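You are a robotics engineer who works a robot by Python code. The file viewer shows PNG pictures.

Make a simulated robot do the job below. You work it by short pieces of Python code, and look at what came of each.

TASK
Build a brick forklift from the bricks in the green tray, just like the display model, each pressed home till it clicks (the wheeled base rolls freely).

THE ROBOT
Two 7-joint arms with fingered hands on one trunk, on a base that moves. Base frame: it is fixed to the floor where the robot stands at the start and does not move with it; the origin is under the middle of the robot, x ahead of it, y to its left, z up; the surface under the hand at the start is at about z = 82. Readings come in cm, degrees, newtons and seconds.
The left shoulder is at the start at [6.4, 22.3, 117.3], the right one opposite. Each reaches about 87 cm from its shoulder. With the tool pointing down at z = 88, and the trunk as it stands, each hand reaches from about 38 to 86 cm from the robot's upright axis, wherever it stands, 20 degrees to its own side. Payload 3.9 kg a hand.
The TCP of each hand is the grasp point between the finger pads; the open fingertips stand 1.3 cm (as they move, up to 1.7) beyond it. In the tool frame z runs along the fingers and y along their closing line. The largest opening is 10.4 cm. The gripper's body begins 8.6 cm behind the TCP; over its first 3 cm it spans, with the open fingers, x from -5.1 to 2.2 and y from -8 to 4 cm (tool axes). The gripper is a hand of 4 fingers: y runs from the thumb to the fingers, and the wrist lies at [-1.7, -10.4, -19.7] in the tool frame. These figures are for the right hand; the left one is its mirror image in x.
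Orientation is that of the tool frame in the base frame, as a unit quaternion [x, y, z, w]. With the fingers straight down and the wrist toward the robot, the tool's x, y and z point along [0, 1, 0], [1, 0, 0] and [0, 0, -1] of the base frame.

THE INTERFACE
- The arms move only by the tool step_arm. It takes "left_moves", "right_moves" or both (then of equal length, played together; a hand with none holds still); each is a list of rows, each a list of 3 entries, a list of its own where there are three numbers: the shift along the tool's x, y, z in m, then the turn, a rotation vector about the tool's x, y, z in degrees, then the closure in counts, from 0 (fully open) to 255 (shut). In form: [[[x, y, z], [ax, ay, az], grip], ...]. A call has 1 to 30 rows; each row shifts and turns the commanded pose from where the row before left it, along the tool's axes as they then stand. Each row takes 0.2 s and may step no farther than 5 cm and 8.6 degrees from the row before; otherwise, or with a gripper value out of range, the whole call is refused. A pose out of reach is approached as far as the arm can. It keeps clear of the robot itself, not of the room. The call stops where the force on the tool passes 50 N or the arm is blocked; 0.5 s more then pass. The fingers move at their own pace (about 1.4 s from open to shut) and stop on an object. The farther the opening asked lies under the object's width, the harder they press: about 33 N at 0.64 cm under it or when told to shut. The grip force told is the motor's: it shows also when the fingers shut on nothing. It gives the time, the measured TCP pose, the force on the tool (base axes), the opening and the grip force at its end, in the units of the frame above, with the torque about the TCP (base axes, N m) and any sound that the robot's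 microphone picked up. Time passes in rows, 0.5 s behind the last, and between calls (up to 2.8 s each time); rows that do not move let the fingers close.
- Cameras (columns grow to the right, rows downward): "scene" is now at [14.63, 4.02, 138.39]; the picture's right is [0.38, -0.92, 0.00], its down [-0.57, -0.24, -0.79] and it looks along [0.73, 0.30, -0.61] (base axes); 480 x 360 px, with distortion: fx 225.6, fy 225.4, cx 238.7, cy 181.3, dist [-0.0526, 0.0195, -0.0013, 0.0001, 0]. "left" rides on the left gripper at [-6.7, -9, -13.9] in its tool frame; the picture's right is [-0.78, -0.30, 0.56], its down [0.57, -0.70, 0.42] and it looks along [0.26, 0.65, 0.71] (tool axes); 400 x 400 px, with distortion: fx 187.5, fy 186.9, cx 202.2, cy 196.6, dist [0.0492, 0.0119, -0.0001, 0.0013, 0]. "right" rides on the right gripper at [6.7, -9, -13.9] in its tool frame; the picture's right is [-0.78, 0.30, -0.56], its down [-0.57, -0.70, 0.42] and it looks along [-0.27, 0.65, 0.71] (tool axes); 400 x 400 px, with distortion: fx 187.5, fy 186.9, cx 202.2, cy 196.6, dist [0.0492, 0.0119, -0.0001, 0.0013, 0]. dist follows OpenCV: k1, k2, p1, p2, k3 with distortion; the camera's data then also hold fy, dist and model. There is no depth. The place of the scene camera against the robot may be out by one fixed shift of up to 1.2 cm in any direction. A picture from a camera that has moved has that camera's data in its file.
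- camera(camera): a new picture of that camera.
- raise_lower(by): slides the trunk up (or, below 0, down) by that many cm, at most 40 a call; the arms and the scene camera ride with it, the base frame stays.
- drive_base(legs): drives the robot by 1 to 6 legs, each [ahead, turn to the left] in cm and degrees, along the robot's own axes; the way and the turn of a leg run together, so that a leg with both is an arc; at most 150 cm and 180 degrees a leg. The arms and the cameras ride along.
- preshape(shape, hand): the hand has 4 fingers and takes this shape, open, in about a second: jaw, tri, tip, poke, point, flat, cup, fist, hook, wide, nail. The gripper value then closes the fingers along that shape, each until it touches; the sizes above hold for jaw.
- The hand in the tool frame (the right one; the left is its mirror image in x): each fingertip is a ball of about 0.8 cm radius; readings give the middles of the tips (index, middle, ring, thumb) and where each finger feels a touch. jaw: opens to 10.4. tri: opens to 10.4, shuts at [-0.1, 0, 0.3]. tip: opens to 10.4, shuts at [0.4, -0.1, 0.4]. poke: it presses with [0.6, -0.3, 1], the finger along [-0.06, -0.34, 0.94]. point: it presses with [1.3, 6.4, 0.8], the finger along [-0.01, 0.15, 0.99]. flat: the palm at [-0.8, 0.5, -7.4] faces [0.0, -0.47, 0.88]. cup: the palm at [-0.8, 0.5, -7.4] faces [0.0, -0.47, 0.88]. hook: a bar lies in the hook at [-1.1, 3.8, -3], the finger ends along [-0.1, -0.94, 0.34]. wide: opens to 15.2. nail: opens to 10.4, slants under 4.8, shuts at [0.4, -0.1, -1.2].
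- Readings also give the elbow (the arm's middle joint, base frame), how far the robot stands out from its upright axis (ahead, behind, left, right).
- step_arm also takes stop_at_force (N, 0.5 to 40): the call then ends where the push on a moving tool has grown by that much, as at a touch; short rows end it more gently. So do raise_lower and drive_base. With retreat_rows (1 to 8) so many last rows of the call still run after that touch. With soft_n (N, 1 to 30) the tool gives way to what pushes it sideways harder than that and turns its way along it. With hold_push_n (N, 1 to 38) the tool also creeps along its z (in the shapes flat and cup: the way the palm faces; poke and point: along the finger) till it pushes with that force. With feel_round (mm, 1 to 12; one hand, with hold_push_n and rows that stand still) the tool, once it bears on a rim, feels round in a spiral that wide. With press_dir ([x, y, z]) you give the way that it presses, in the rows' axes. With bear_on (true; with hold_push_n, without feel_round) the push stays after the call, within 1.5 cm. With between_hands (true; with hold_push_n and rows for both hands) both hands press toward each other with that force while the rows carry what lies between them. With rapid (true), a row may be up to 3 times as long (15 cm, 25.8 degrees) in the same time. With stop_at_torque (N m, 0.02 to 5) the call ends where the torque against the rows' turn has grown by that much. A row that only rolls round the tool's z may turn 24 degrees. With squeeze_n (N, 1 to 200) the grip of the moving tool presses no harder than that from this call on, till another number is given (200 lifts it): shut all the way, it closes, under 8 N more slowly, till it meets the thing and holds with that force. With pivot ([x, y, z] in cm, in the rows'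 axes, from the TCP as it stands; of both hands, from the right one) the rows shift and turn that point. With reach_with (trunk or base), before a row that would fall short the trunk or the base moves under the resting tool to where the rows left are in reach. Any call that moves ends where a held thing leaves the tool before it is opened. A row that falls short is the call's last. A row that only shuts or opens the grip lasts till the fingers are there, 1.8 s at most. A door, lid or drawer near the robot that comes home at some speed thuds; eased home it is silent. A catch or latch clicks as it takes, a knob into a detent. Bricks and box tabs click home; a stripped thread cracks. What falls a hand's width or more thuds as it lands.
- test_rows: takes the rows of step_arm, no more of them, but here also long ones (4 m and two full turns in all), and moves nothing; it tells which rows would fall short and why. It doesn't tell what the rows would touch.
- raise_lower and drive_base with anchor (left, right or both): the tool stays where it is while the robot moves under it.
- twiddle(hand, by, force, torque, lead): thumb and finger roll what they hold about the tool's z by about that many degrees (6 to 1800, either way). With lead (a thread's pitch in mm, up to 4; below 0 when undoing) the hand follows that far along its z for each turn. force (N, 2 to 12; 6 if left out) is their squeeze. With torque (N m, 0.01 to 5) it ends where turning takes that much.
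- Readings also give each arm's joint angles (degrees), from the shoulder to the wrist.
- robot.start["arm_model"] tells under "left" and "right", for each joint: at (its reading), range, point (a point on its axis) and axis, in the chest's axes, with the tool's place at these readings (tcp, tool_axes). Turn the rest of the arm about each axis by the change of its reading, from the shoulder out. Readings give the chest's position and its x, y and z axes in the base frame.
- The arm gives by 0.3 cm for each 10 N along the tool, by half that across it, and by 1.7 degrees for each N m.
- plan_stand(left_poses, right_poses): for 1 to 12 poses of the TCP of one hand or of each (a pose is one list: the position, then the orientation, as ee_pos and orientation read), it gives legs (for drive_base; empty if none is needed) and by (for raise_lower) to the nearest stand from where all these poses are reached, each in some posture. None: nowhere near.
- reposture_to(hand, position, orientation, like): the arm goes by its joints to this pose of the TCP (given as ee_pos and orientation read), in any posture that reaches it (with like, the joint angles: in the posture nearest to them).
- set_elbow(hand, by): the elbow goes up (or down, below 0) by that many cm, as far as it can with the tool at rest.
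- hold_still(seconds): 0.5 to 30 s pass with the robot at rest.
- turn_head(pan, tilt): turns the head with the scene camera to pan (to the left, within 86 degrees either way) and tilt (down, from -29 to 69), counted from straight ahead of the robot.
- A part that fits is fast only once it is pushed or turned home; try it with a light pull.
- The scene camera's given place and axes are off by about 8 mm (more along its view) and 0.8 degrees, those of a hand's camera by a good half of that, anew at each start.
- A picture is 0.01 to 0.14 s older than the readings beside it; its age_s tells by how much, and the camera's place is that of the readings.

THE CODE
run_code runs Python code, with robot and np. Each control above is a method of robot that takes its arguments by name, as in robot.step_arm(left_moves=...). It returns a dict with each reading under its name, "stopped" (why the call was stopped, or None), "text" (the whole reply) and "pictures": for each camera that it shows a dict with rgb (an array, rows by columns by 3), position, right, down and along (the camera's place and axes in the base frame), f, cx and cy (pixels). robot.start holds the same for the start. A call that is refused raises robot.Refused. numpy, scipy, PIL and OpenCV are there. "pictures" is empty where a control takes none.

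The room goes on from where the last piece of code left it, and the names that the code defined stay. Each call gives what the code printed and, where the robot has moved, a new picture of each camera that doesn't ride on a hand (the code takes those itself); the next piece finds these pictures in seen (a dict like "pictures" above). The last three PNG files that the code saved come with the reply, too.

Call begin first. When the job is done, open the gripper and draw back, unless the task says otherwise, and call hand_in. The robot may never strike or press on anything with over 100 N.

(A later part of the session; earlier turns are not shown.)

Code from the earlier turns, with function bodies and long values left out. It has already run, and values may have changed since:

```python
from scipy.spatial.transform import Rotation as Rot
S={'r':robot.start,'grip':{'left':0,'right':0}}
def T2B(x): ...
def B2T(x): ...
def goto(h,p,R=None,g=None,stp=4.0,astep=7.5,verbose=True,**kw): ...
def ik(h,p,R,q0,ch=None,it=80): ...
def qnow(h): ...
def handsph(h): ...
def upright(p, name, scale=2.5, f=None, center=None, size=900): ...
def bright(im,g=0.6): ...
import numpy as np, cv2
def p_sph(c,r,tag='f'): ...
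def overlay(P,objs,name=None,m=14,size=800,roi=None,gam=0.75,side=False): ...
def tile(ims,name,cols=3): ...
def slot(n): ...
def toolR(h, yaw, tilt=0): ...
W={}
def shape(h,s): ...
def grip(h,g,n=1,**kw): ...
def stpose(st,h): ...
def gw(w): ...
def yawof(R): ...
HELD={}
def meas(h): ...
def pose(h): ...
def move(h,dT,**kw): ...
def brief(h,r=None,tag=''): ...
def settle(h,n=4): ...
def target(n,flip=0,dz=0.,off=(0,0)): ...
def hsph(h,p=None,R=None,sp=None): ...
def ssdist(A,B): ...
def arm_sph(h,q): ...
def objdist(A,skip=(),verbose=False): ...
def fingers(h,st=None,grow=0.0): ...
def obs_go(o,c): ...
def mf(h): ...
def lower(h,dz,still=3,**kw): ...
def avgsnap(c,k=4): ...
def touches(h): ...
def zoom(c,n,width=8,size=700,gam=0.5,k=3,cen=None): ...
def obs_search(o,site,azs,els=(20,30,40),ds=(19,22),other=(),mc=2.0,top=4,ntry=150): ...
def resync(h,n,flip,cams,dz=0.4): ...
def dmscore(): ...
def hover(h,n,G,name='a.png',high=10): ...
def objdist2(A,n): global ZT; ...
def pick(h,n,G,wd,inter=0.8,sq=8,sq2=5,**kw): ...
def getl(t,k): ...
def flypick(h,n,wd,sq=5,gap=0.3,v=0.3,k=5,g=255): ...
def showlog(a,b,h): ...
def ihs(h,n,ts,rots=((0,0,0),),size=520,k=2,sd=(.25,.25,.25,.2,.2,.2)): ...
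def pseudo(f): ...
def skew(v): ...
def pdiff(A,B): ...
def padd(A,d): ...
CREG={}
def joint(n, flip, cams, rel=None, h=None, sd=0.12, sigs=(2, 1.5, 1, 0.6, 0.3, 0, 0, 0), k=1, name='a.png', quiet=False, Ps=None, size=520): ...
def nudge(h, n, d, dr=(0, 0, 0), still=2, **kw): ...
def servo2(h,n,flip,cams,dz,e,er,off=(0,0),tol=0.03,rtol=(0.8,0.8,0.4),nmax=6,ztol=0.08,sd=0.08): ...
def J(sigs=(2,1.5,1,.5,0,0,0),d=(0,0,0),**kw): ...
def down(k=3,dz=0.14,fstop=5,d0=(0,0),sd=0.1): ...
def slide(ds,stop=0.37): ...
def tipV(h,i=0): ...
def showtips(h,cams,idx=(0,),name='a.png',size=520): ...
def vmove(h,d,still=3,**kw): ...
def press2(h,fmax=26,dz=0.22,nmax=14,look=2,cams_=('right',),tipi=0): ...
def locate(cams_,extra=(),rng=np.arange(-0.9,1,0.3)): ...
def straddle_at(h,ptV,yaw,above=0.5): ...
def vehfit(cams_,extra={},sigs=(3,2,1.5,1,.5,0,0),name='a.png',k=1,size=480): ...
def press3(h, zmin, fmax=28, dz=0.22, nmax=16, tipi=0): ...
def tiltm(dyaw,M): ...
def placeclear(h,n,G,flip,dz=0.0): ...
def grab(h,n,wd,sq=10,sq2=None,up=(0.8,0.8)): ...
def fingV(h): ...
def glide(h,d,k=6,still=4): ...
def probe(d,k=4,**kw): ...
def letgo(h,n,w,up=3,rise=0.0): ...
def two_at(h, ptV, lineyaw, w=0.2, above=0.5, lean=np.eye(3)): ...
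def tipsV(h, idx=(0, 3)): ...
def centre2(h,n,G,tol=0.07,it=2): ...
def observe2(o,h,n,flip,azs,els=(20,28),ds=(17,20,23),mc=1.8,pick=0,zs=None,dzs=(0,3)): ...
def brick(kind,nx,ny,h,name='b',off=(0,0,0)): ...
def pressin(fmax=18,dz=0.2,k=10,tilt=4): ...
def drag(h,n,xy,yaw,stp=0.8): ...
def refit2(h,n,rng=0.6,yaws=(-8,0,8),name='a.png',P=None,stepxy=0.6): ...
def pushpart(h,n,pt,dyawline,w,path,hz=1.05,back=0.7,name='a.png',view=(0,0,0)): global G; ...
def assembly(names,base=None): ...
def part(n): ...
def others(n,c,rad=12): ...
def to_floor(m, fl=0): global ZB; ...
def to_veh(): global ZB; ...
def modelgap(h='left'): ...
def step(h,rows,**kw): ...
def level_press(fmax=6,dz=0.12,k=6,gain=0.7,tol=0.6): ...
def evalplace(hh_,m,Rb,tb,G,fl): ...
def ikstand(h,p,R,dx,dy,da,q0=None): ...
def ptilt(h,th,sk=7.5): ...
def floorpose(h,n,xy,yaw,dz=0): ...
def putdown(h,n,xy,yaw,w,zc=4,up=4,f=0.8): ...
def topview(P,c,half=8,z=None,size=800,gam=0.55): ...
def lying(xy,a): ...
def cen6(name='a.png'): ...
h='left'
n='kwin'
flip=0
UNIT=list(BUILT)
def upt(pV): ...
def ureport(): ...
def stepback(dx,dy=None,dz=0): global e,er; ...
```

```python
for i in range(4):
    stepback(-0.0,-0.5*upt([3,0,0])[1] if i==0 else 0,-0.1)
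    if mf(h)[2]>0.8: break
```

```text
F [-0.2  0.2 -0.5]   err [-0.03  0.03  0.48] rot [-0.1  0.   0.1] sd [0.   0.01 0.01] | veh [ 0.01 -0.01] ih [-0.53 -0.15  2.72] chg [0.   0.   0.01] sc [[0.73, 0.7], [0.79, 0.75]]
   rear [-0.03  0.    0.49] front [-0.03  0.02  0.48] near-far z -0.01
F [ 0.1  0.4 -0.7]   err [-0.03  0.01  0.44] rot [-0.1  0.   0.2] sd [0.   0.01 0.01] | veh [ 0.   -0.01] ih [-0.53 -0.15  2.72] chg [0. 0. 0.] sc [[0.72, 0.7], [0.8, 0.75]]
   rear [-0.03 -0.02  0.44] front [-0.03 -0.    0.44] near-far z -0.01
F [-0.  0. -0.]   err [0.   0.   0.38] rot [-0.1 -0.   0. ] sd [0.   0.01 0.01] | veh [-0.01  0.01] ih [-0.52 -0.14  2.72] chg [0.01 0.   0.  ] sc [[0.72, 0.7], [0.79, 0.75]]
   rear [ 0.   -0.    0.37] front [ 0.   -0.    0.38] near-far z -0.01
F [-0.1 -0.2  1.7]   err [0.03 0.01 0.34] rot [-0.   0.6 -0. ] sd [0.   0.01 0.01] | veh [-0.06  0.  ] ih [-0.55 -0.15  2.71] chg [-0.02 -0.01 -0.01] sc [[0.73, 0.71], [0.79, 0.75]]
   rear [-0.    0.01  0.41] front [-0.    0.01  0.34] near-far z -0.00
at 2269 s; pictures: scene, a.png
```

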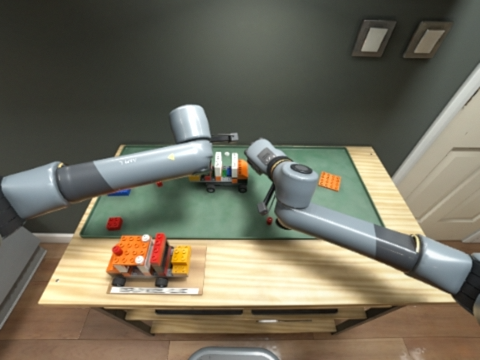

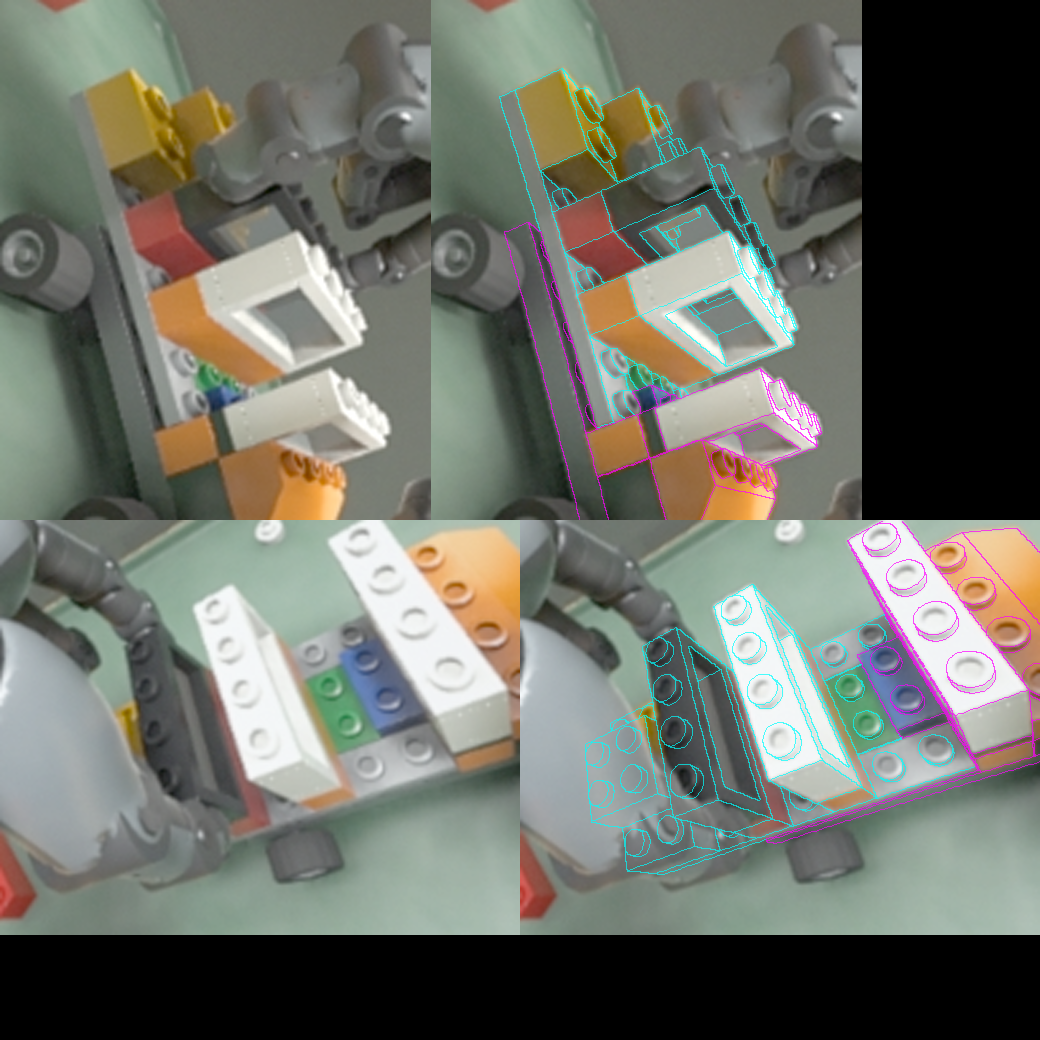

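```python
stepback(0,0,0.06)
o='right'
goto(o,pose(o)[0]+T2B([0,-7,7]),verbose=False,stop_at_force=4);shape(o,'point');settle(o,2)
print(S['r'][o+'_fingertips']);print(fingers(o).round(1)[:14])
def guard_search(o,ptV,other,top=5):
    sp=np.r_[fingers(o),handsph(o)[-3:]];tip=np.array(S['r'][o+'_fingertips'][0]);Rb,tb=W['base'];c=tb+Rb@np.array(ptV,float);res=[]
    for az in (-90,-105,-120,-135,-150,-165):
        for el in (25,35,45,55):
            u=T2B([np.cos(np.radians(az))*np.cos(np.radians(el)),np.sin(np.radians(az))*np.cos(np.radians(el)),np.sin(np.radians(el))])
            R0=Rot.align_vectors([-u],[[0,0.15,0.99]])[0].as_matrix()
            for a in range(0,360,20):
                R=Rot.from_rotvec(u*np.radians(a)).as_matrix()@R0;p=c-R@tip;A=hsph(o,p,R,sp)
                d=ssdist(A,other);far=np.linalg.norm(A[:,:3]-c,axis=1)>2.5;d2=objdist(A[far])[0]
                if min(d,d2)>0.8: res.append((-min(d,3)-0.5*min(d2,2.5),p,R,az,el,a,d,d2))
    res.sort(key=lambda r:r[0]);out=[];q0=qnow(o)
    for r in res[:120]:
        q,e_,m=ik(o,r[1],r[2],q0,it=50)
        if e_<0.2 and m>15 and np.abs(q-q0).max()<100:
            F=arm_sph(o,q)
            if objdist(F)[0]>2 and ssdist(F,other)>2: out.append(r+(q,m))
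        if len(out)>=top: break
    for r in out: print(B2T(r[1]).round(1),r[3:6],'hand %.1f obj %.1f'%r[6:8],r[8].round(),round(r[9]))
    return out
LH=np.r_[hsph('left'),arm_sph('left',qnow('left'))]
GS=guard_search(o,[2.45,0.8,6.4+0.35+0.4+0.8],LH)
```

```text
F [0.2 0.  0.4]   err [0.03 0.01 0.37] rot [-0.1  0.6 -0.1] sd [0.   0.01 0.01] | veh [-0.02  0.01] ih [-0.55 -0.16  2.69] chg [-0.   -0.01 -0.01] sc [[0.73, 0.71], [0.79, 0.75]]
   rear [0.01 0.01 0.44] front [0.01 0.   0.37] near-far z -0.01
[[1.2, 6.31, -0.11], [-1.11, -0.71, -5.62], [-3.07, -0.93, -6.14], [1.85, 2.96, -2.63]]
[[ 1.2  6.3 -0.1  0.8]
 [ 1.2  6.6 -1.4  0.9]
 [ 1.2  6.6 -1.4  0.9]
 [ 1.2  6.5 -2.2  1. ]
 [ 1.2  6.3 -3.1  1. ]
 [ 1.2  6.2 -3.9  1. ]
 [ 1.2  6.1 -4.8  1. ]
 [ 1.2  6.1 -4.8  1. ]
 [ 1.2  5.6 -5.4  1.1]
 [ 1.2  5.1 -6.   1.1]
 [ 1.2  4.6 -6.6  1.1]
 [ 1.2  4.  -7.2  1.2]
 [ 1.2  3.5 -7.8  1.2]
 [ 1.2  3.  -8.4  1.2]]
[77.6  1.3 91.4] (-90, 55, 120) hand 2.9 obj 1.7 [ 49.  53. -58. 108.  78. -31.  19.] 36
[76.2  2.7 91.6] (-90, 45, 100) hand 2.9 obj 1.0 [ 37.  49. -51. 112.  60. -32.  47.] 32
[76.   3.5 91. ] (-105, 45, 120) hand 2.9 obj 0.9 [ 27.  41. -48. 114.  30. -34.  60.] 30
[79.3  0.6 90.7] (-105, 55, 160) hand 2.6 obj 1.4 [ 57.  56. -68. 105.  92. -19. -10.] 39
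[81.8  0.3 90.7] (-90, 55, 160) hand 2.6 obj 1.1 [  81.   47. -109.   72.   13.   43.   70.] 38
at 2277 s; pictures: scene, a.png
```

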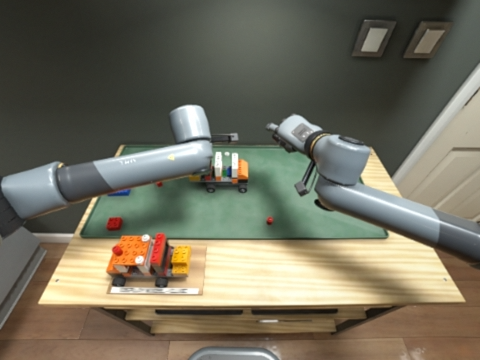

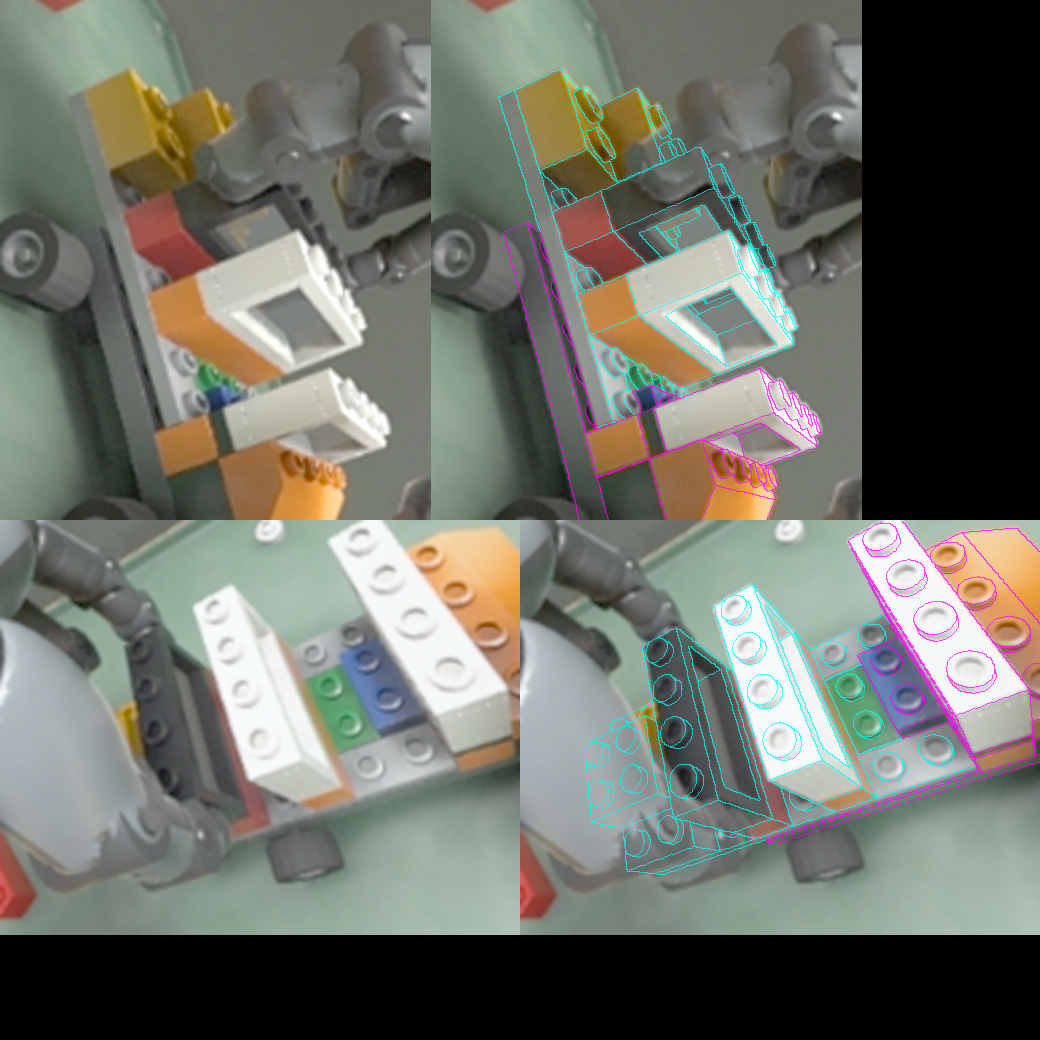

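```python
def pathclear(o,p1,R1,other,p0=None,R0=None,k=10):
    if p0 is None: p0,R0=pose(o)
    sp=np.r_[fingers(o),handsph(o)[-3:]];rv=Rot.from_matrix(R0.T@R1).as_rotvec();d=[]
    for s in np.linspace(0,1,k+1):
        A=hsph(o,p0+(p1-p0)*s,R0@Rot.from_rotvec(rv*s).as_matrix(),sp);d.append((ssdist(A,other),objdist(A)[0]))
    return np.min(d,0).round(1)
_,pg,Rg=GS[0][:3];p1=pg+T2B([0,-6,6]);print(pathclear(o,p1,Rg,LH),pathclear(o,pg+[0,0,1.5],Rg,LH,p1,Rg))
assert pathclear(o,p1,Rg,LH).min()>1.5
goto(o,p1,Rg,verbose=False,stop_at_force=4);goto(o,pg+[0,0,1.5],Rg,verbose=False,stop_at_force=3);settle(o,2);brief(o);print(tipV(o))
Rb,tb=W['base'];c=tb+Rb@[2.4,0.8,7.2]
tile([zoom('left',n,width=12,size=600,cen=c),zoom('right',n,width=12,size=600,cen=c)],'a.png',2)
```

```text
[3.8 6.3] [2. 3.]
 T [77.62  1.35 92.83] F [-0.2 -0.2 -0.2] M [ 0.01 -0.06  0.  ] w 9.58 gf 0.0 tips [[1.2, 6.31, -0.11], [-1.11, -0.71, -5.62], [1.85, 2.96, -2.63]] {'mean force': [-0.3, -0.11, -0.06]} 
[2.55 0.76 9.4 ]
at 2285 s; pictures: scene, a.png
```

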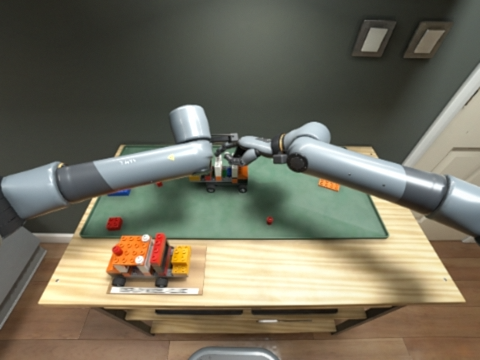

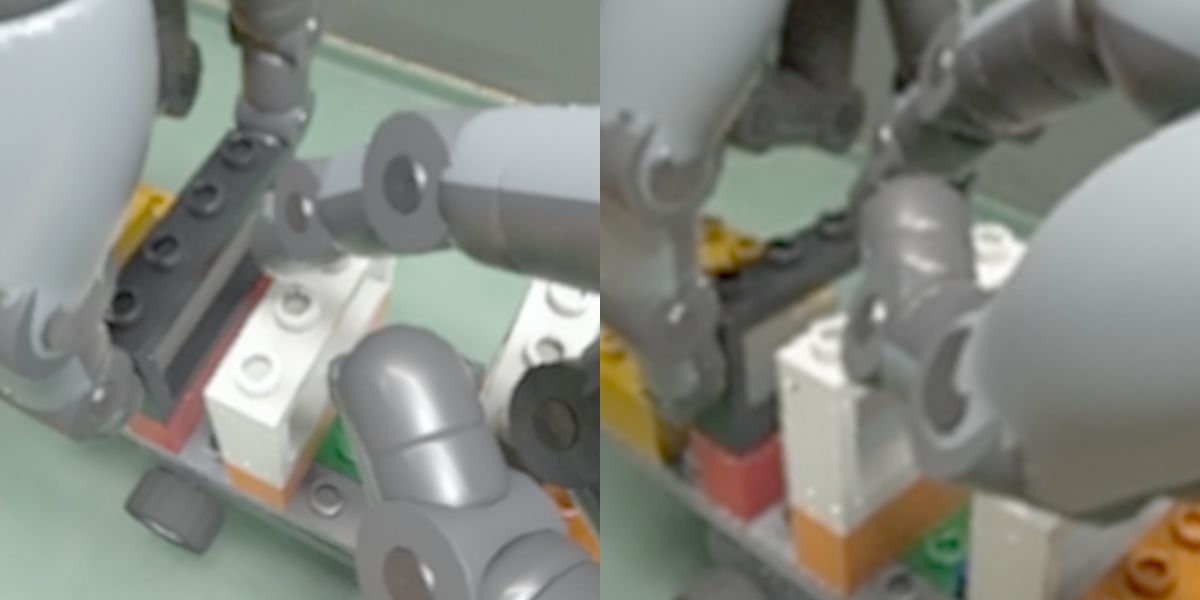

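```python
def sphV(o):
    p,R=meas(o);A=hsph(o,p,R,fingers(o));Rb,tb=W['base'];return np.c_[(A[:,:3]-tb)@Rb,A[:,3]]
A=sphV(o);low=A[:,2]-A[:,3]<9.6;print(A[low].round(1))
P=avgsnap('left',2);p,R=stpose(P['state'],o);tip=np.array(S['r'][o+'_fingertips'][0]);th=np.array(S['r'][o+'_fingertips'][3])
overlay(P,[([p_sph(p+R@tip,0.8,'s'),p_sph(p+R@th,0.8,'s')],np.eye(3),np.zeros(3))],'a.png',m=30,size=600,side=True,gam=0.6);
```

```text
[[ 2.6  0.8  9.4  0.8]
 [-4.6  3.2 10.4  0.8]
 [-4.6  3.2 10.4  0.8]
 [-6.   1.8 10.   0.8]
 [-6.   1.8 10.   0.8]
 [-5.5  1.2 10.3  0.9]]
at 2285 s; pictures: a.png
```

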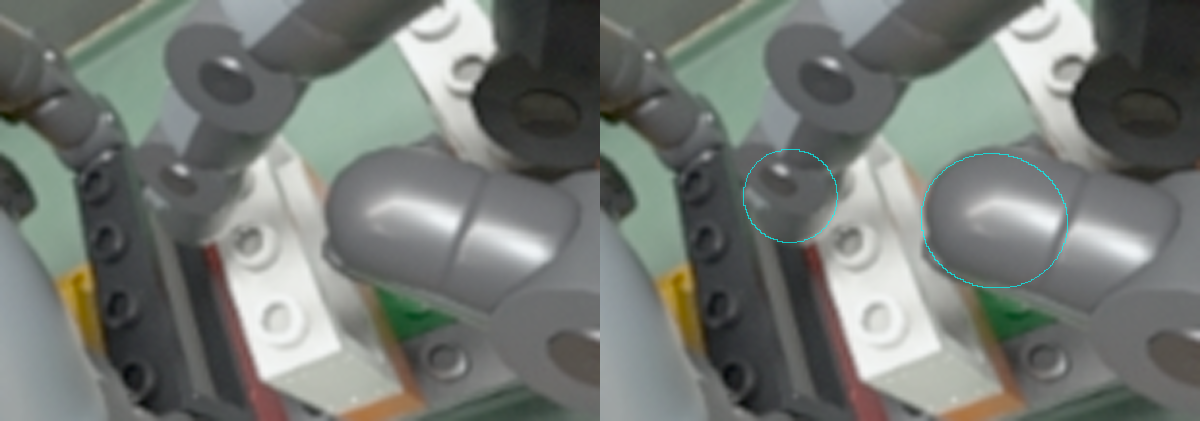

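```python
r=vmove(o,[-0.12,0.03,-1.1],still=3,stop_at_force=2);print(tipV(o),mf(o),touches(o))
for i in range(8):
    r=vmove(o,[0,0,-0.1],still=4);print(tipV(o),B2T(mf(o)).round(1),touches(o),'left',B2T(np.array(r['left_mean force'])).round(1) if 'left_mean force' in r else '')
    if mf(o)[2]>1.0: break
cams=['left'];e,er=J(sigs=(1.5,1,.5,0,0,0),sd=0.1);ureport()
```

```text
[2.34 0.84 8.29] [-0.25  0.07  0.06] []
[2.28 0.73 8.18] [-0.2  0.3 -0.2] [] left [0.  0.2 0.1]
[2.28 0.73 8.18] [-0.  -0.2  0.1] [] left [-0.3  0.2  0.3]
[2.28 0.89 8.  ] [ 0.3  0.2 -0. ] [] left [-0.   0.3  0.2]
[2.29 0.86 8.07] [-0.  -0.1 -0.3] [] left [0.  0.2 0.5]
[2.34 0.93 7.92] [ 0.2 -0.2  0.2] [[0.98, 6.06, 0.65]] left [ 0.1 -0.   0.4]
[2.42 1.   7.79] [ 0.1 -0.4  1.5] [[0.92, 6.1, 0.51]] left [0.2 0.  0.4]
  err [ 0.12 -0.08  0.25] rot [-0.  -0.  -1.1] sd [0.03 0.06 0.13] | veh [-0.03  0.  ] ih [-0.51 -0.04  2.87] chg [0.03 0.12 0.17] sc [[0.52, 0.63]]
   rear [0.13 0.05 0.25] front [ 0.13 -0.09  0.26] near-far z -0.00
at 2294 s; pictures: scene, a.png
```

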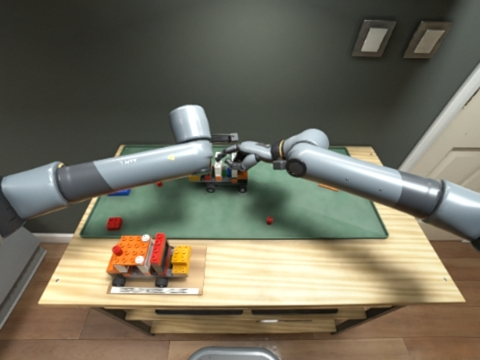

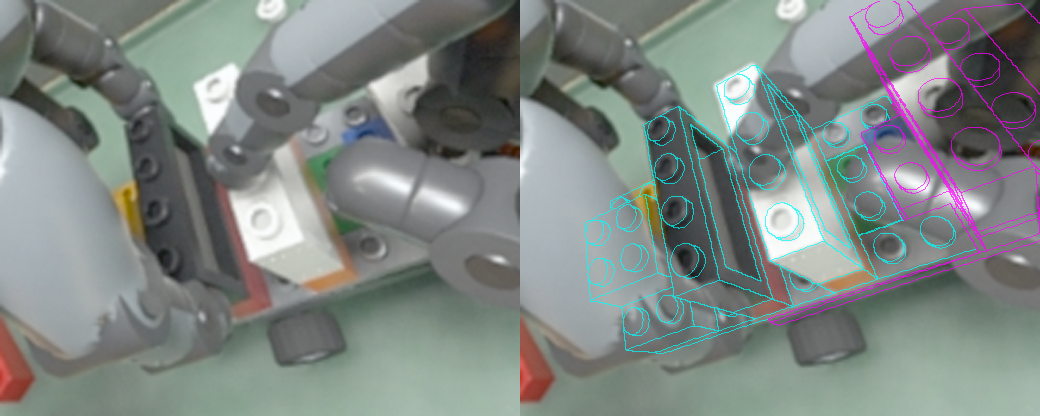

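```python
R=pose(h)[1];step(h,[[[0,0,0],[0,0,0],gw(7.6)]]*6);settle(h,4);brief(h);brief(o,tag='guard');HELD.pop(n,None)
P0=avgsnap('left',4);Q0=avgsnap('right',4)
for i in range(3):
    r=vmove(o,[0,0,0.15],still=5);print(tipV(o),B2T(mf(o)).round(1),touches(o),r.get('heard',''))
P1=avgsnap('left',4)
c=W['base'][1]+W['base'][0]@[3,0,4];a,b=[bright(upright(P,None,center=c,size=600,f=600*np.linalg.norm(c-P['position'])/14),0.6) for P in (P0,P1)]
tile([a,b,np.clip(128+2*(b.astype(int)-a),0,255).astype(np.uint8)],'a.png',3)
```

```text
T [82.14  9.65 91.3 ] F [ 0.4  0.5 -0.8] M [ 0.01 -0.03  0.03] w 7.69 gf 0.1 tips [[-1.0, 4.51, 0.42], [1.07, -0.46, -4.58], [0.0, -4.73, 0.33]] {'mean force': [-0.07, -0.17, -0.05]} 
guard T [77.51  1.32 91.19] F [-0.1  0.   2.4] M [ 0.08 -0.08  0.03] w 0.0 gf 0.1 tips [[1.29, 6.3, 0.02], [-1.11, -0.71, -5.62], [1.85, 2.96, -2.63]] {'mean force': [-0.34, 0.15, 2.39], 'touch': [[0.99, 6.03, 0.54], None, None, None]} 
[2.44 1.08 7.71] [ 0.1 -0.3  1.5] [[1.04, 5.99, 0.58]] 
[2.35 1.1  7.88] [-0.3  0.2  0.2] [] 
[2.46 1.06 8.08] [ 0.  -0.1  0. ] []
at 2303 s; pictures: scene, a.png
```

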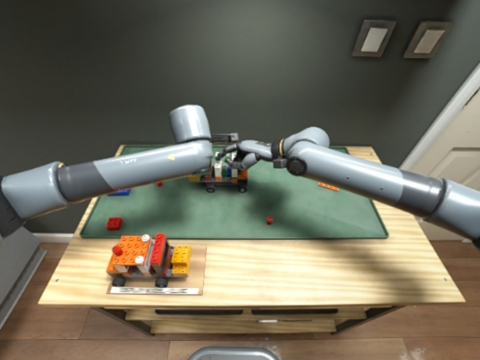

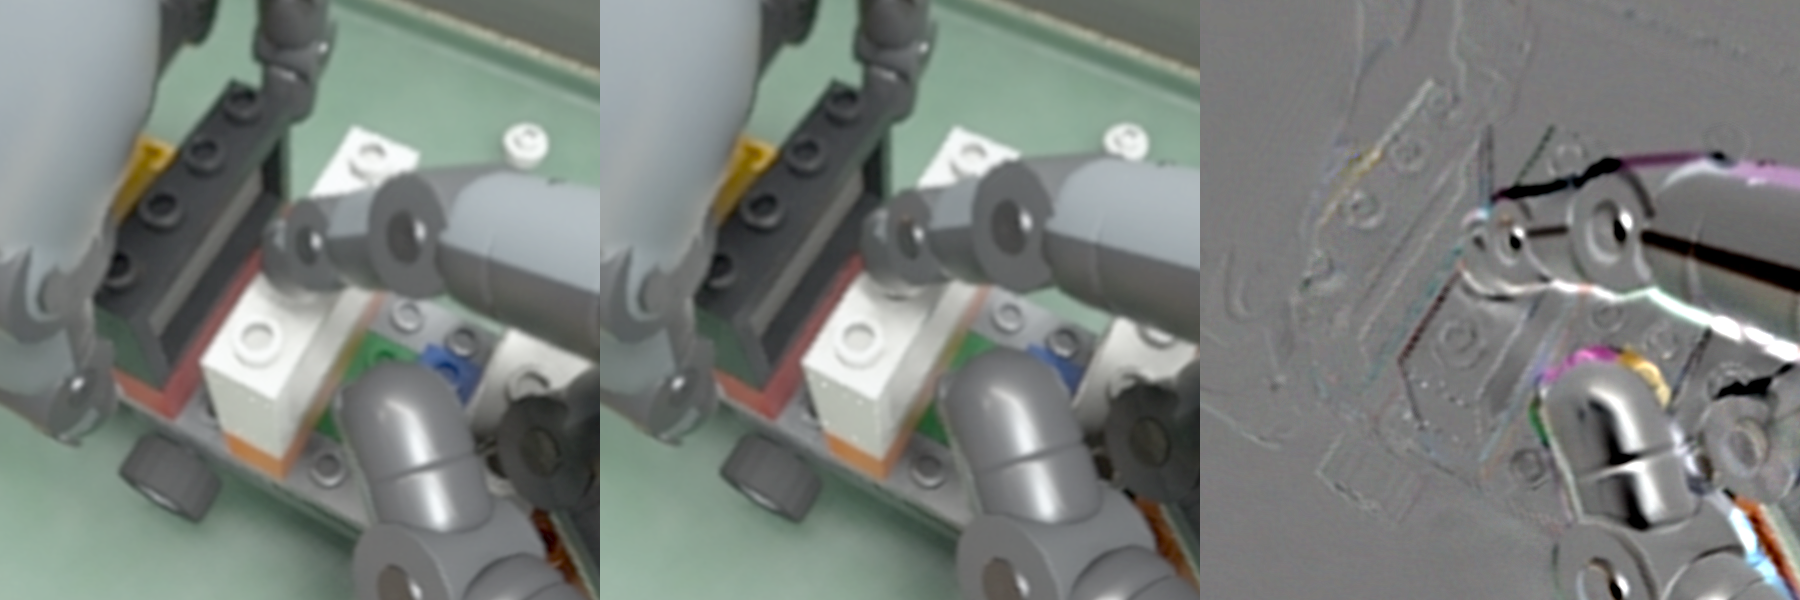

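```python
goto(o,pose(o)[0]+[0,0,1.2],verbose=False,stop_at_force=3);goto(o,pose(o)[0]+T2B([0,-8,5]),verbose=False,stop_at_force=4)
for d in (0.5,0.9): lower(h,-d,still=5);print(touches(h),end=' ')
move(h,[0,0,4],stp=1.5,verbose=False,stop_at_force=3);move(h,[0,3,2],verbose=False)
W[n]=target(n,0,0.35)
shape(o,'fist');shape(h,'tri');grip(h,gw(0.35),squeeze_n=3);settle(h,3);print(S['r'][h+'_fingertips'])
Rb,tb=W['base'];Rs=toolR(h,yawof(Rb)-90-90);ft=np.array(S['r'][h+'_fingertips']);cc=((ft[0]+ft[1])/2+ft[3])/2
ps=tb+Rb@np.array([2.4,0,6.75])+[0,0,1.05]-Rs@cc;q,e_,mm=ik(h,ps,Rs,qnow(h));print(B2T(ps),q.round(),e_,mm)
oth=[np.r_[hsph(h,ps+[0,0,z],Rs),arm_sph(h,ik(h,ps+[0,0,z],Rs,q)[0])] for z in (0,3)]+[np.r_[hsph(h),arm_sph(h,qnow(h))]]
O=obs_search(o,tb+Rb@[2,2,0.8],(-125,-135,-145,-155),(12,18,25),ds=(18,21,24),other=oth,mc=1.8,top=3,ntry=250)
obs_go(o,O[0]);CREG.clear()
cams=['right'];e,er=joint(n,flip,cams,rel=(np.eye(3),slot(n)+[0,0,0.35]),sd=0.15);ureport()
```

```text
[] [] [[-0.72, 0.79, 0.33], [1.1, 0.86, 0.27], [2.96, -0.56, -5.91], [-0.07, -0.93, 0.21]]
[82.06  5.82 93.73] [ 62.  42. -48.  83.  96. -73. -44.] 4.329540131536844e-14 41.944656218245115
[82.  -8.7 85. ] (-135, 18, 21, 0.5, -0.45) hand 9.0 obj 2.6 [ 22.  45. -48. 106.   1. -33.  48.] 38
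[78.4  7.6 95.3] (-155, 12, 18, 0.55, 0.45) hand 3.8 obj 3.0 [ 19.  28. -48. 104. -18.  -5.  -2.] 40
[84.6 -8.1 85.5] (-125, 18, 21, 0.5, -0.45) hand 8.6 obj 2.2 [ 29.  47. -51. 101.  18. -24.  32.] 43
obs [82.05 -8.7  84.99] elbow [ 40.87 -41.08  99.83]
  err [-0.22 -0.05  0.37] rot [-0.8  0.9 -2. ] sd [0.03 0.04 0.02] | veh [ 0.24 -0.05] ih  chg  sc [[0.76, 0.88]]
   rear [-0.25  0.16  0.48] front [-0.26 -0.09  0.37] near-far z -0.07
at 2330 s; pictures: scene, a.png
```

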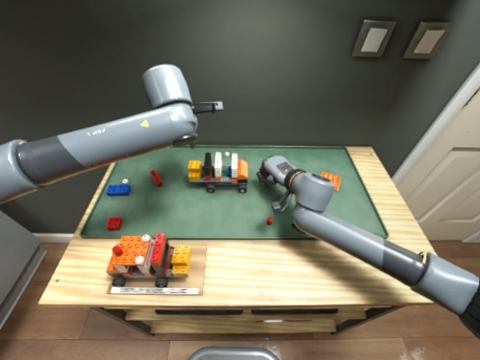

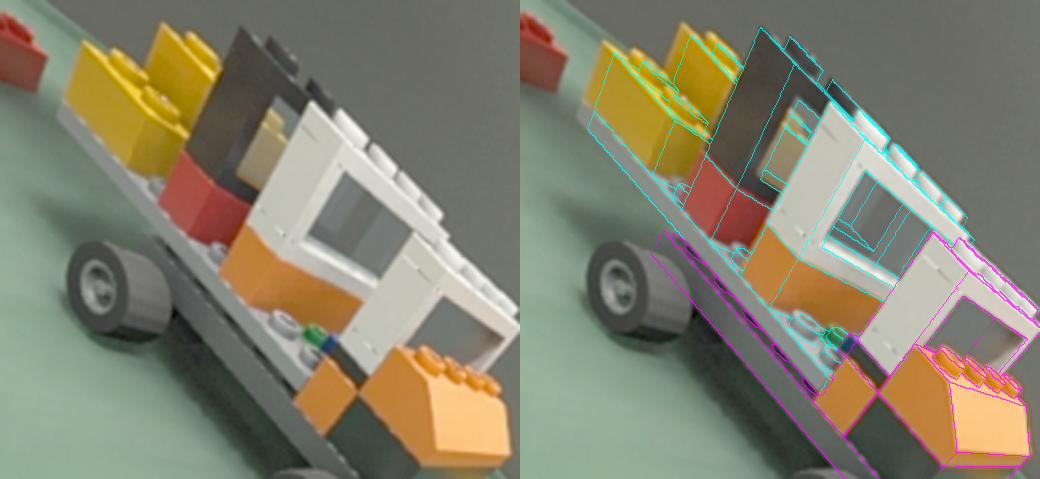

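```python
W[n]=(np.eye(3),np.zeros(3));EX={m:0.35 for m in UNIT}
out=vehfit(['right'],extra=EX,sigs=(4,3,2,1.5,1,.5,0,0),name=None)
e,er=joint(n,flip,cams,rel=(np.eye(3),slot(n)+[0,0,0.35]),sd=0.05);ureport()
straddle_at(h,[2.4,0,6.75],-90,above=1.2);print('gap',modelgap(h))
out=vehfit(['left','right'],extra=EX,sigs=(3,2,1.5,1,.5,0,0),name='b.png')
print([tipV(h,i) for i in (0,1,3)])
```

```text
veh right [82.03  3.58 85.68] yaw 90.6 [0.68]
  err [-0.08  0.05  0.38] rot [-0.2  0.3 -0.6] sd [0.01 0.02 0.01] | veh [ 0.12 -0.2 ] ih  chg  sc [[0.76, 0.72]]
   rear [-0.09  0.12  0.42] front [-0.09  0.04  0.38] near-far z -0.02
straddle [82.13  6.06 94.94] [ 62.  43. -48.  83.  97. -74. -44.] 0.0 41 other 9.8
gap 11.765423109449276
  veh left [82.1   3.74 85.68] yaw 91.2 [0.59]
  veh right [82.04  3.58 85.68] yaw 90.5 [0.67]
[array([1.68, 0.67, 8.92]), array([ 1.6 , -1.15,  8.98]), array([3.39, 0.01, 9.04])]
at 2336 s; pictures: scene, a.png, b.png
```

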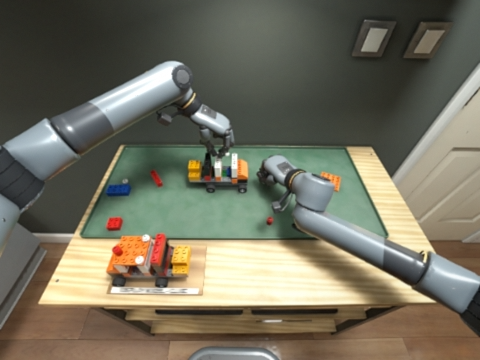

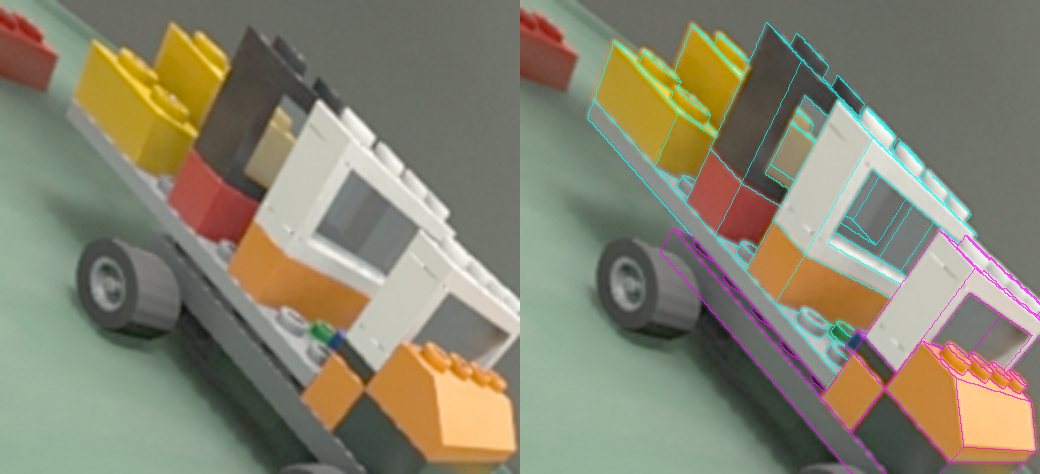

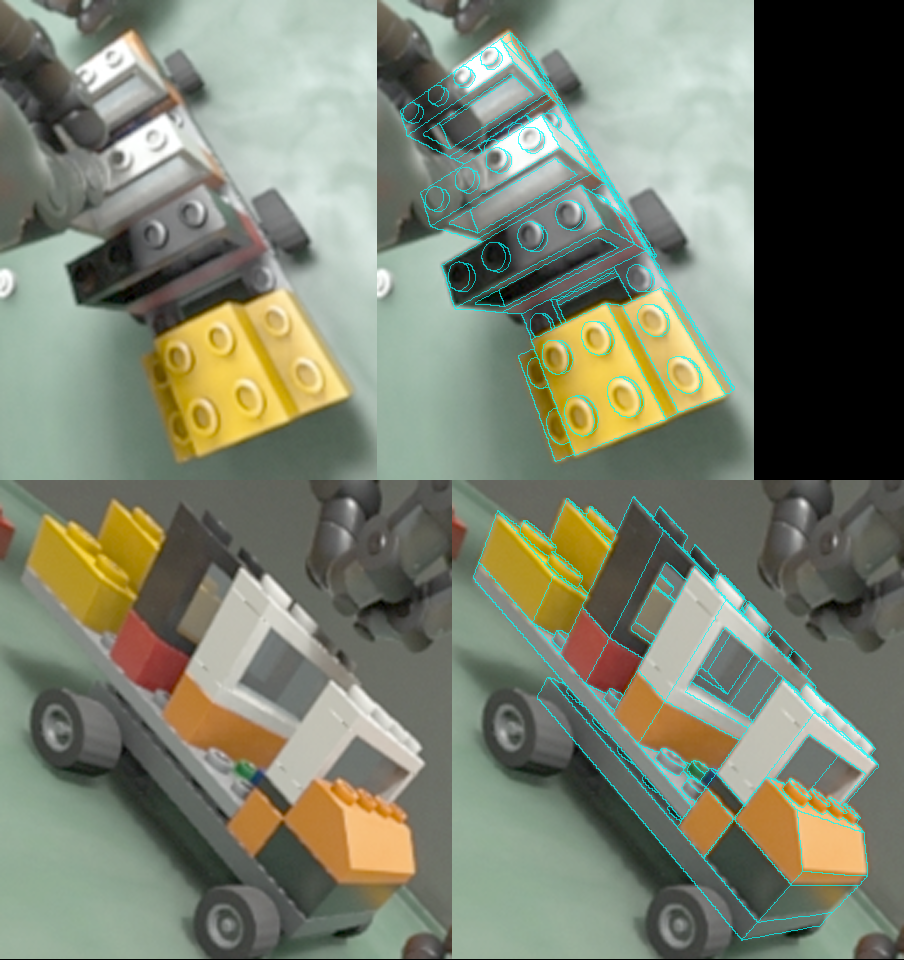

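```python
grip(h,gw(0.35),squeeze_n=200)
r=vmove(h,[-0.1,0.2,-0.9],still=3,stop_at_force=3);print([tipV(h,i) for i in (0,1,3)],mf(h))
snd=press3(h,6.6,fmax=14,dz=0.2,nmax=10)
print([tipV(h,i) for i in (0,1,3)])
e,er=joint(n,flip,cams,rel=(np.eye(3),slot(n)+[0,0,0.33]),sd=0.05);ureport()
tile([zoom('right',n,width=12,size=700,cen=W['base'][1]+W['base'][0]@[2.4,0,5])],'b.png',1)
```

```text
[array([1.18, 0.98, 7.97]), array([ 1.27, -0.92,  7.9 ]), array([3.28, 0.2 , 8.02])] [0.07 0.21 0.35]
  F [ 0.4 -0.   0. ] tipV [1.31 0.86 7.68] w 0.5 touch [] [] 
  F [-0.4  0.   0.1] tipV [1.29 0.88 7.52] w 0.5 touch [] [] 
  F [-0.5 -0.3  2.7] tipV [1.21 0.77 7.51] w 0.51 touch [[1.28, 0.59, 1.25]] [] 
  F [ 0.5 -1.8  5.1] tipV [1.16 0.78 7.49] w 0.44 touch [[1.16, 0.64, 1.2], [-0.3, -0.61, 0.84]] [] 
  F [-0.2 -1.6  7.6] tipV [1.18 0.78 7.49] w 0.44 touch [[1.11, 0.59, 1.24], [-0.45, -0.47, 0.81]] [] 
  F [ 0.4 -0.4 10.1] tipV [1.15 0.75 7.38] w 0.5 touch [[1.04, 0.59, 1.08], [-0.24, -0.58, 0.77]] [] 
  F [ 0.1 -1.5 13.8] tipV [1.16 0.75 7.39] w 0.44 touch [[0.84, 0.58, 1.24], [-0.44, -0.63, 0.78]] [] 
  F [-0.2 -1.3 15.8] tipV [1.14 0.74 7.36] w 0.46 touch [[0.83, 0.62, 1.25], [-0.26, -0.57, 0.79]] [] 
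[array([1.14, 0.74, 7.36]), array([ 1.3 , -1.11,  7.36]), array([ 3.25, -0.  ,  7.38])]
  err [-0.1   0.02  0.39] rot [ 0.5 -0.5 -0.5] sd [0.02 0.02 0.01] | veh [-0.21  0.03] ih  chg  sc [[0.75, 0.7]]
   rear [-0.08  0.1   0.33] front [-0.08  0.04  0.39] near-far z 0.04
at 2345 s; pictures: scene, a.png, b.png
```

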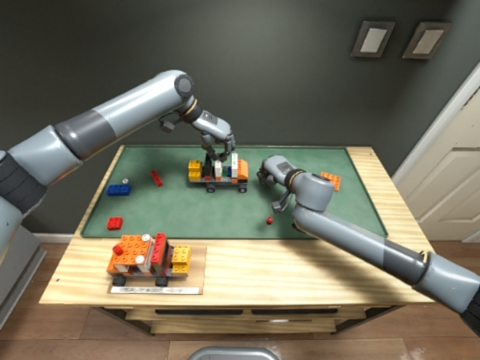

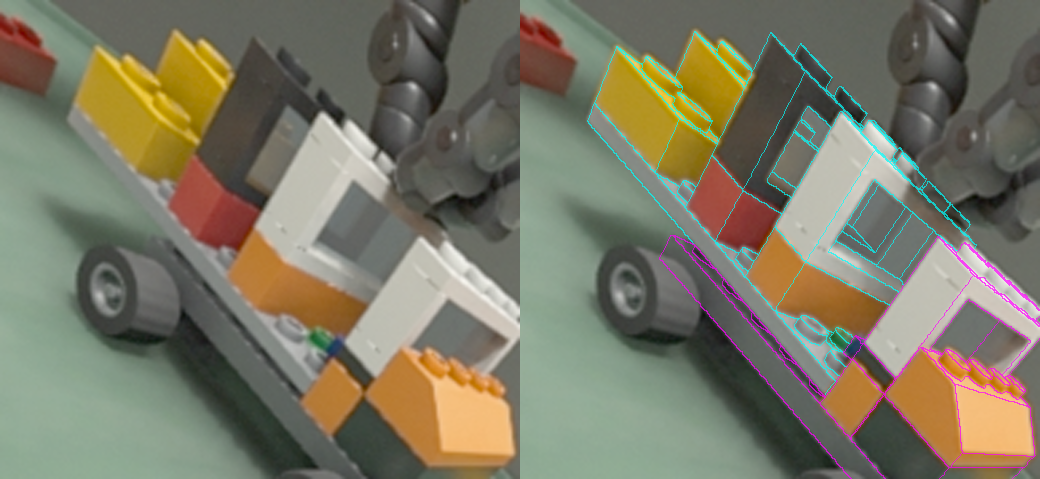

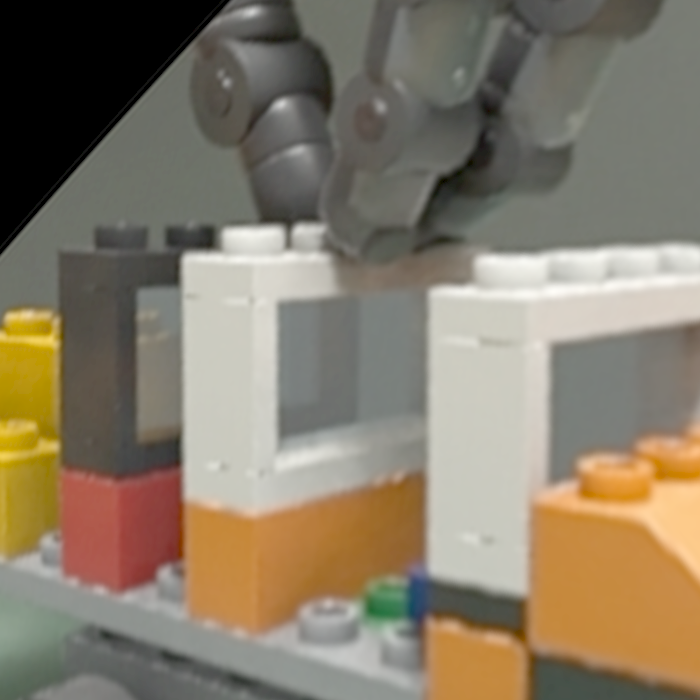

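```python
snd=press3(h,6.6,fmax=30,dz=0.25,nmax=8)
print([tipV(h,i) for i in (0,1,3)])
e,er=joint(n,flip,cams,rel=S['rel'],sd=0.08);ureport()
tile([zoom('right',n,width=12,size=700,cen=W['base'][1]+W['base'][0]@[2.4,0,4])],'b.png',1)
```

```text
F [-0.3 -0.2 16.4] tipV [1.12 0.93 7.02] w 0.3 touch [[-0.84, 0.72, 0.92], [1.14, 0.8, 0.96], [-0.03, -0.85, 0.93]] [] 
  F [ 0.2  0.2 19. ] tipV [1.43 0.91 7.1 ] w 0.36 touch [[-0.61, 0.59, 0.86], [1.02, 0.57, 0.86], [0.03, -1.02, 0.86]] [] 
  F [ 0.1  0.3 23.3] tipV [1.2  0.94 6.98] w 0.37 touch [[-0.87, 0.62, 0.97], [1.13, 0.58, 0.85], [0.05, -0.95, 0.84]] [] 
  F [-0.2  0.1 27.6] tipV [1.21 0.84 7.05] w 0.43 touch [[-0.8, 0.62, 0.78], [1.09, 0.64, 0.92], [0.01, -0.84, 0.86]] [] 
  F [-0.   0.2 30.7] tipV [1.23 0.83 7.03] w 0.45 touch [[-0.82, 0.61, 0.8], [1.15, 0.66, 0.86], [-0.07, -0.87, 0.78]] [] 
[array([1.23, 0.83, 7.03]), array([ 1.23, -1.06,  7.1 ]), array([3.31, 0.1 , 7.17])]
  err [-0.13  0.05  0.37] rot [ 0.3 -0.3 -0.6] sd [0.02 0.02 0.01] | veh [-0.07 -0.05] ih  chg  sc [[0.75, 0.69]]
   rear [-0.12  0.13  0.33] front [-0.12  0.06  0.37] near-far z 0.02
at 2350 s; pictures: scene, a.png, b.png
```

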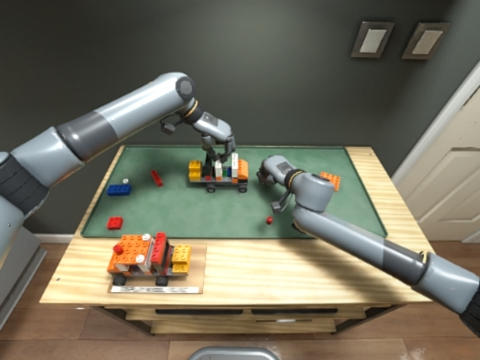

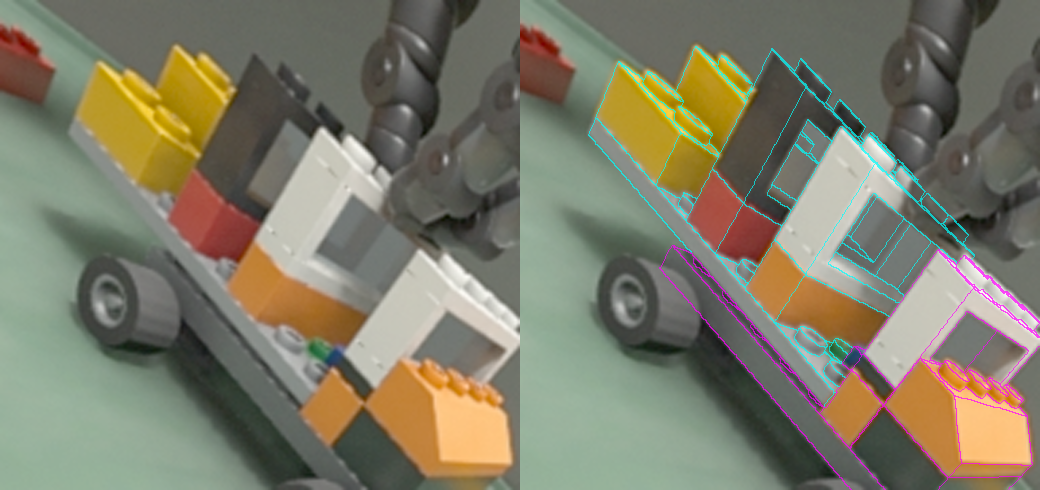

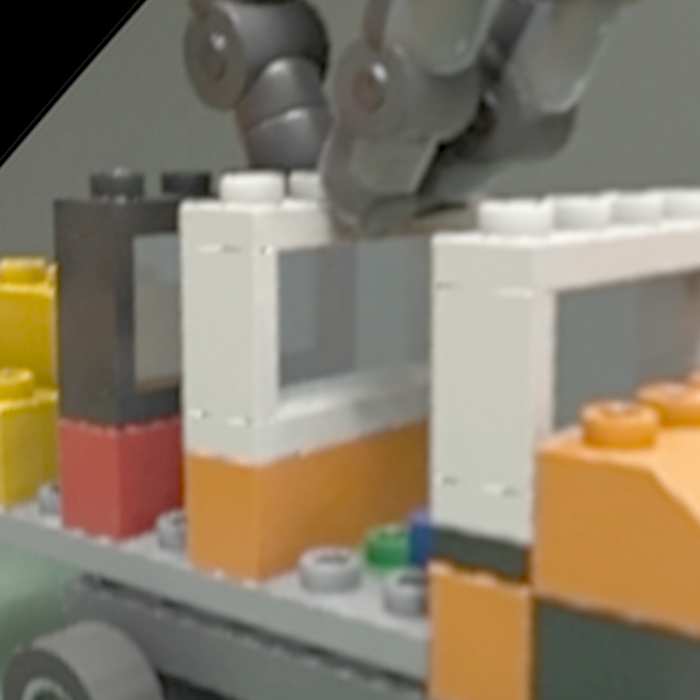

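```python
snd=press3(h,6.3,fmax=44,dz=0.22,nmax=9)
print([tipV(h,i) for i in (0,1,3)])
e,er=joint(n,flip,cams,rel=S['rel'],sd=0.15);ureport()
tile([zoom('right',n,width=12,size=700,cen=W['base'][1]+W['base'][0]@[2.4,0,3])],'b.png',1)
```

```text
F [ 0.2  0.1 33.9] tipV [1.29 0.87 7.03] w 0.43 touch [[-0.79, 0.59, 0.85], [1.07, 0.6, 0.92], [-0.01, -0.87, 0.8]] [] 
  F [ 0.3  0.4 37.4] tipV [1.27 0.87 7.02] w 0.34 touch [[-0.71, 0.6, 0.8], [1.11, 0.54, 0.9], [-0.03, -0.95, 0.85]] [] 
  F [ 0.4 -0.  40.2] tipV [1.22 0.87 7.01] w 0.32 touch [[-0.78, 0.59, 0.87], [1.1, 0.64, 0.86], [0.0, -0.84, 0.82]] [] 
  F [-0.   0.2 41. ] tipV [0.97 0.86 6.75] w 0.47 touch [[-0.82, 0.68, 0.89], [1.12, 0.71, 0.94], [0.0, -0.83, 0.79]] [] 
  F [-0.2  0.5 42.3] tipV [1.2  1.09 6.84] w 0.88 touch [[-0.74, 0.63, 0.7], [1.07, 0.72, 0.79], [-0.02, -0.92, 0.75]] [] 
  EXTRA {'heard': 'click, click, click'}
  F [-0.2  0.3 44.5] tipV [1.06 1.02 6.72] w 0.83 touch [[-0.76, 0.71, 0.71], [1.13, 0.58, 0.8], [-0.09, -0.95, 0.69]] ['heard: click, click, click'] 
[array([1.06, 1.02, 6.72]), array([ 1.11, -0.9 ,  6.77]), array([3.12, 0.07, 6.74])]
  err [-0.19  0.1   0.09] rot [ 0.2 -0.  -0.7] sd [0.02 0.02 0.01] | veh [-0.1  0. ] ih  chg  sc [[0.76, 0.69]]
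   rear [-0.19  0.2   0.09] front [-0.19  0.11  0.09] near-far z 0.02
at 2355 s; pictures: scene, a.png, b.png
```

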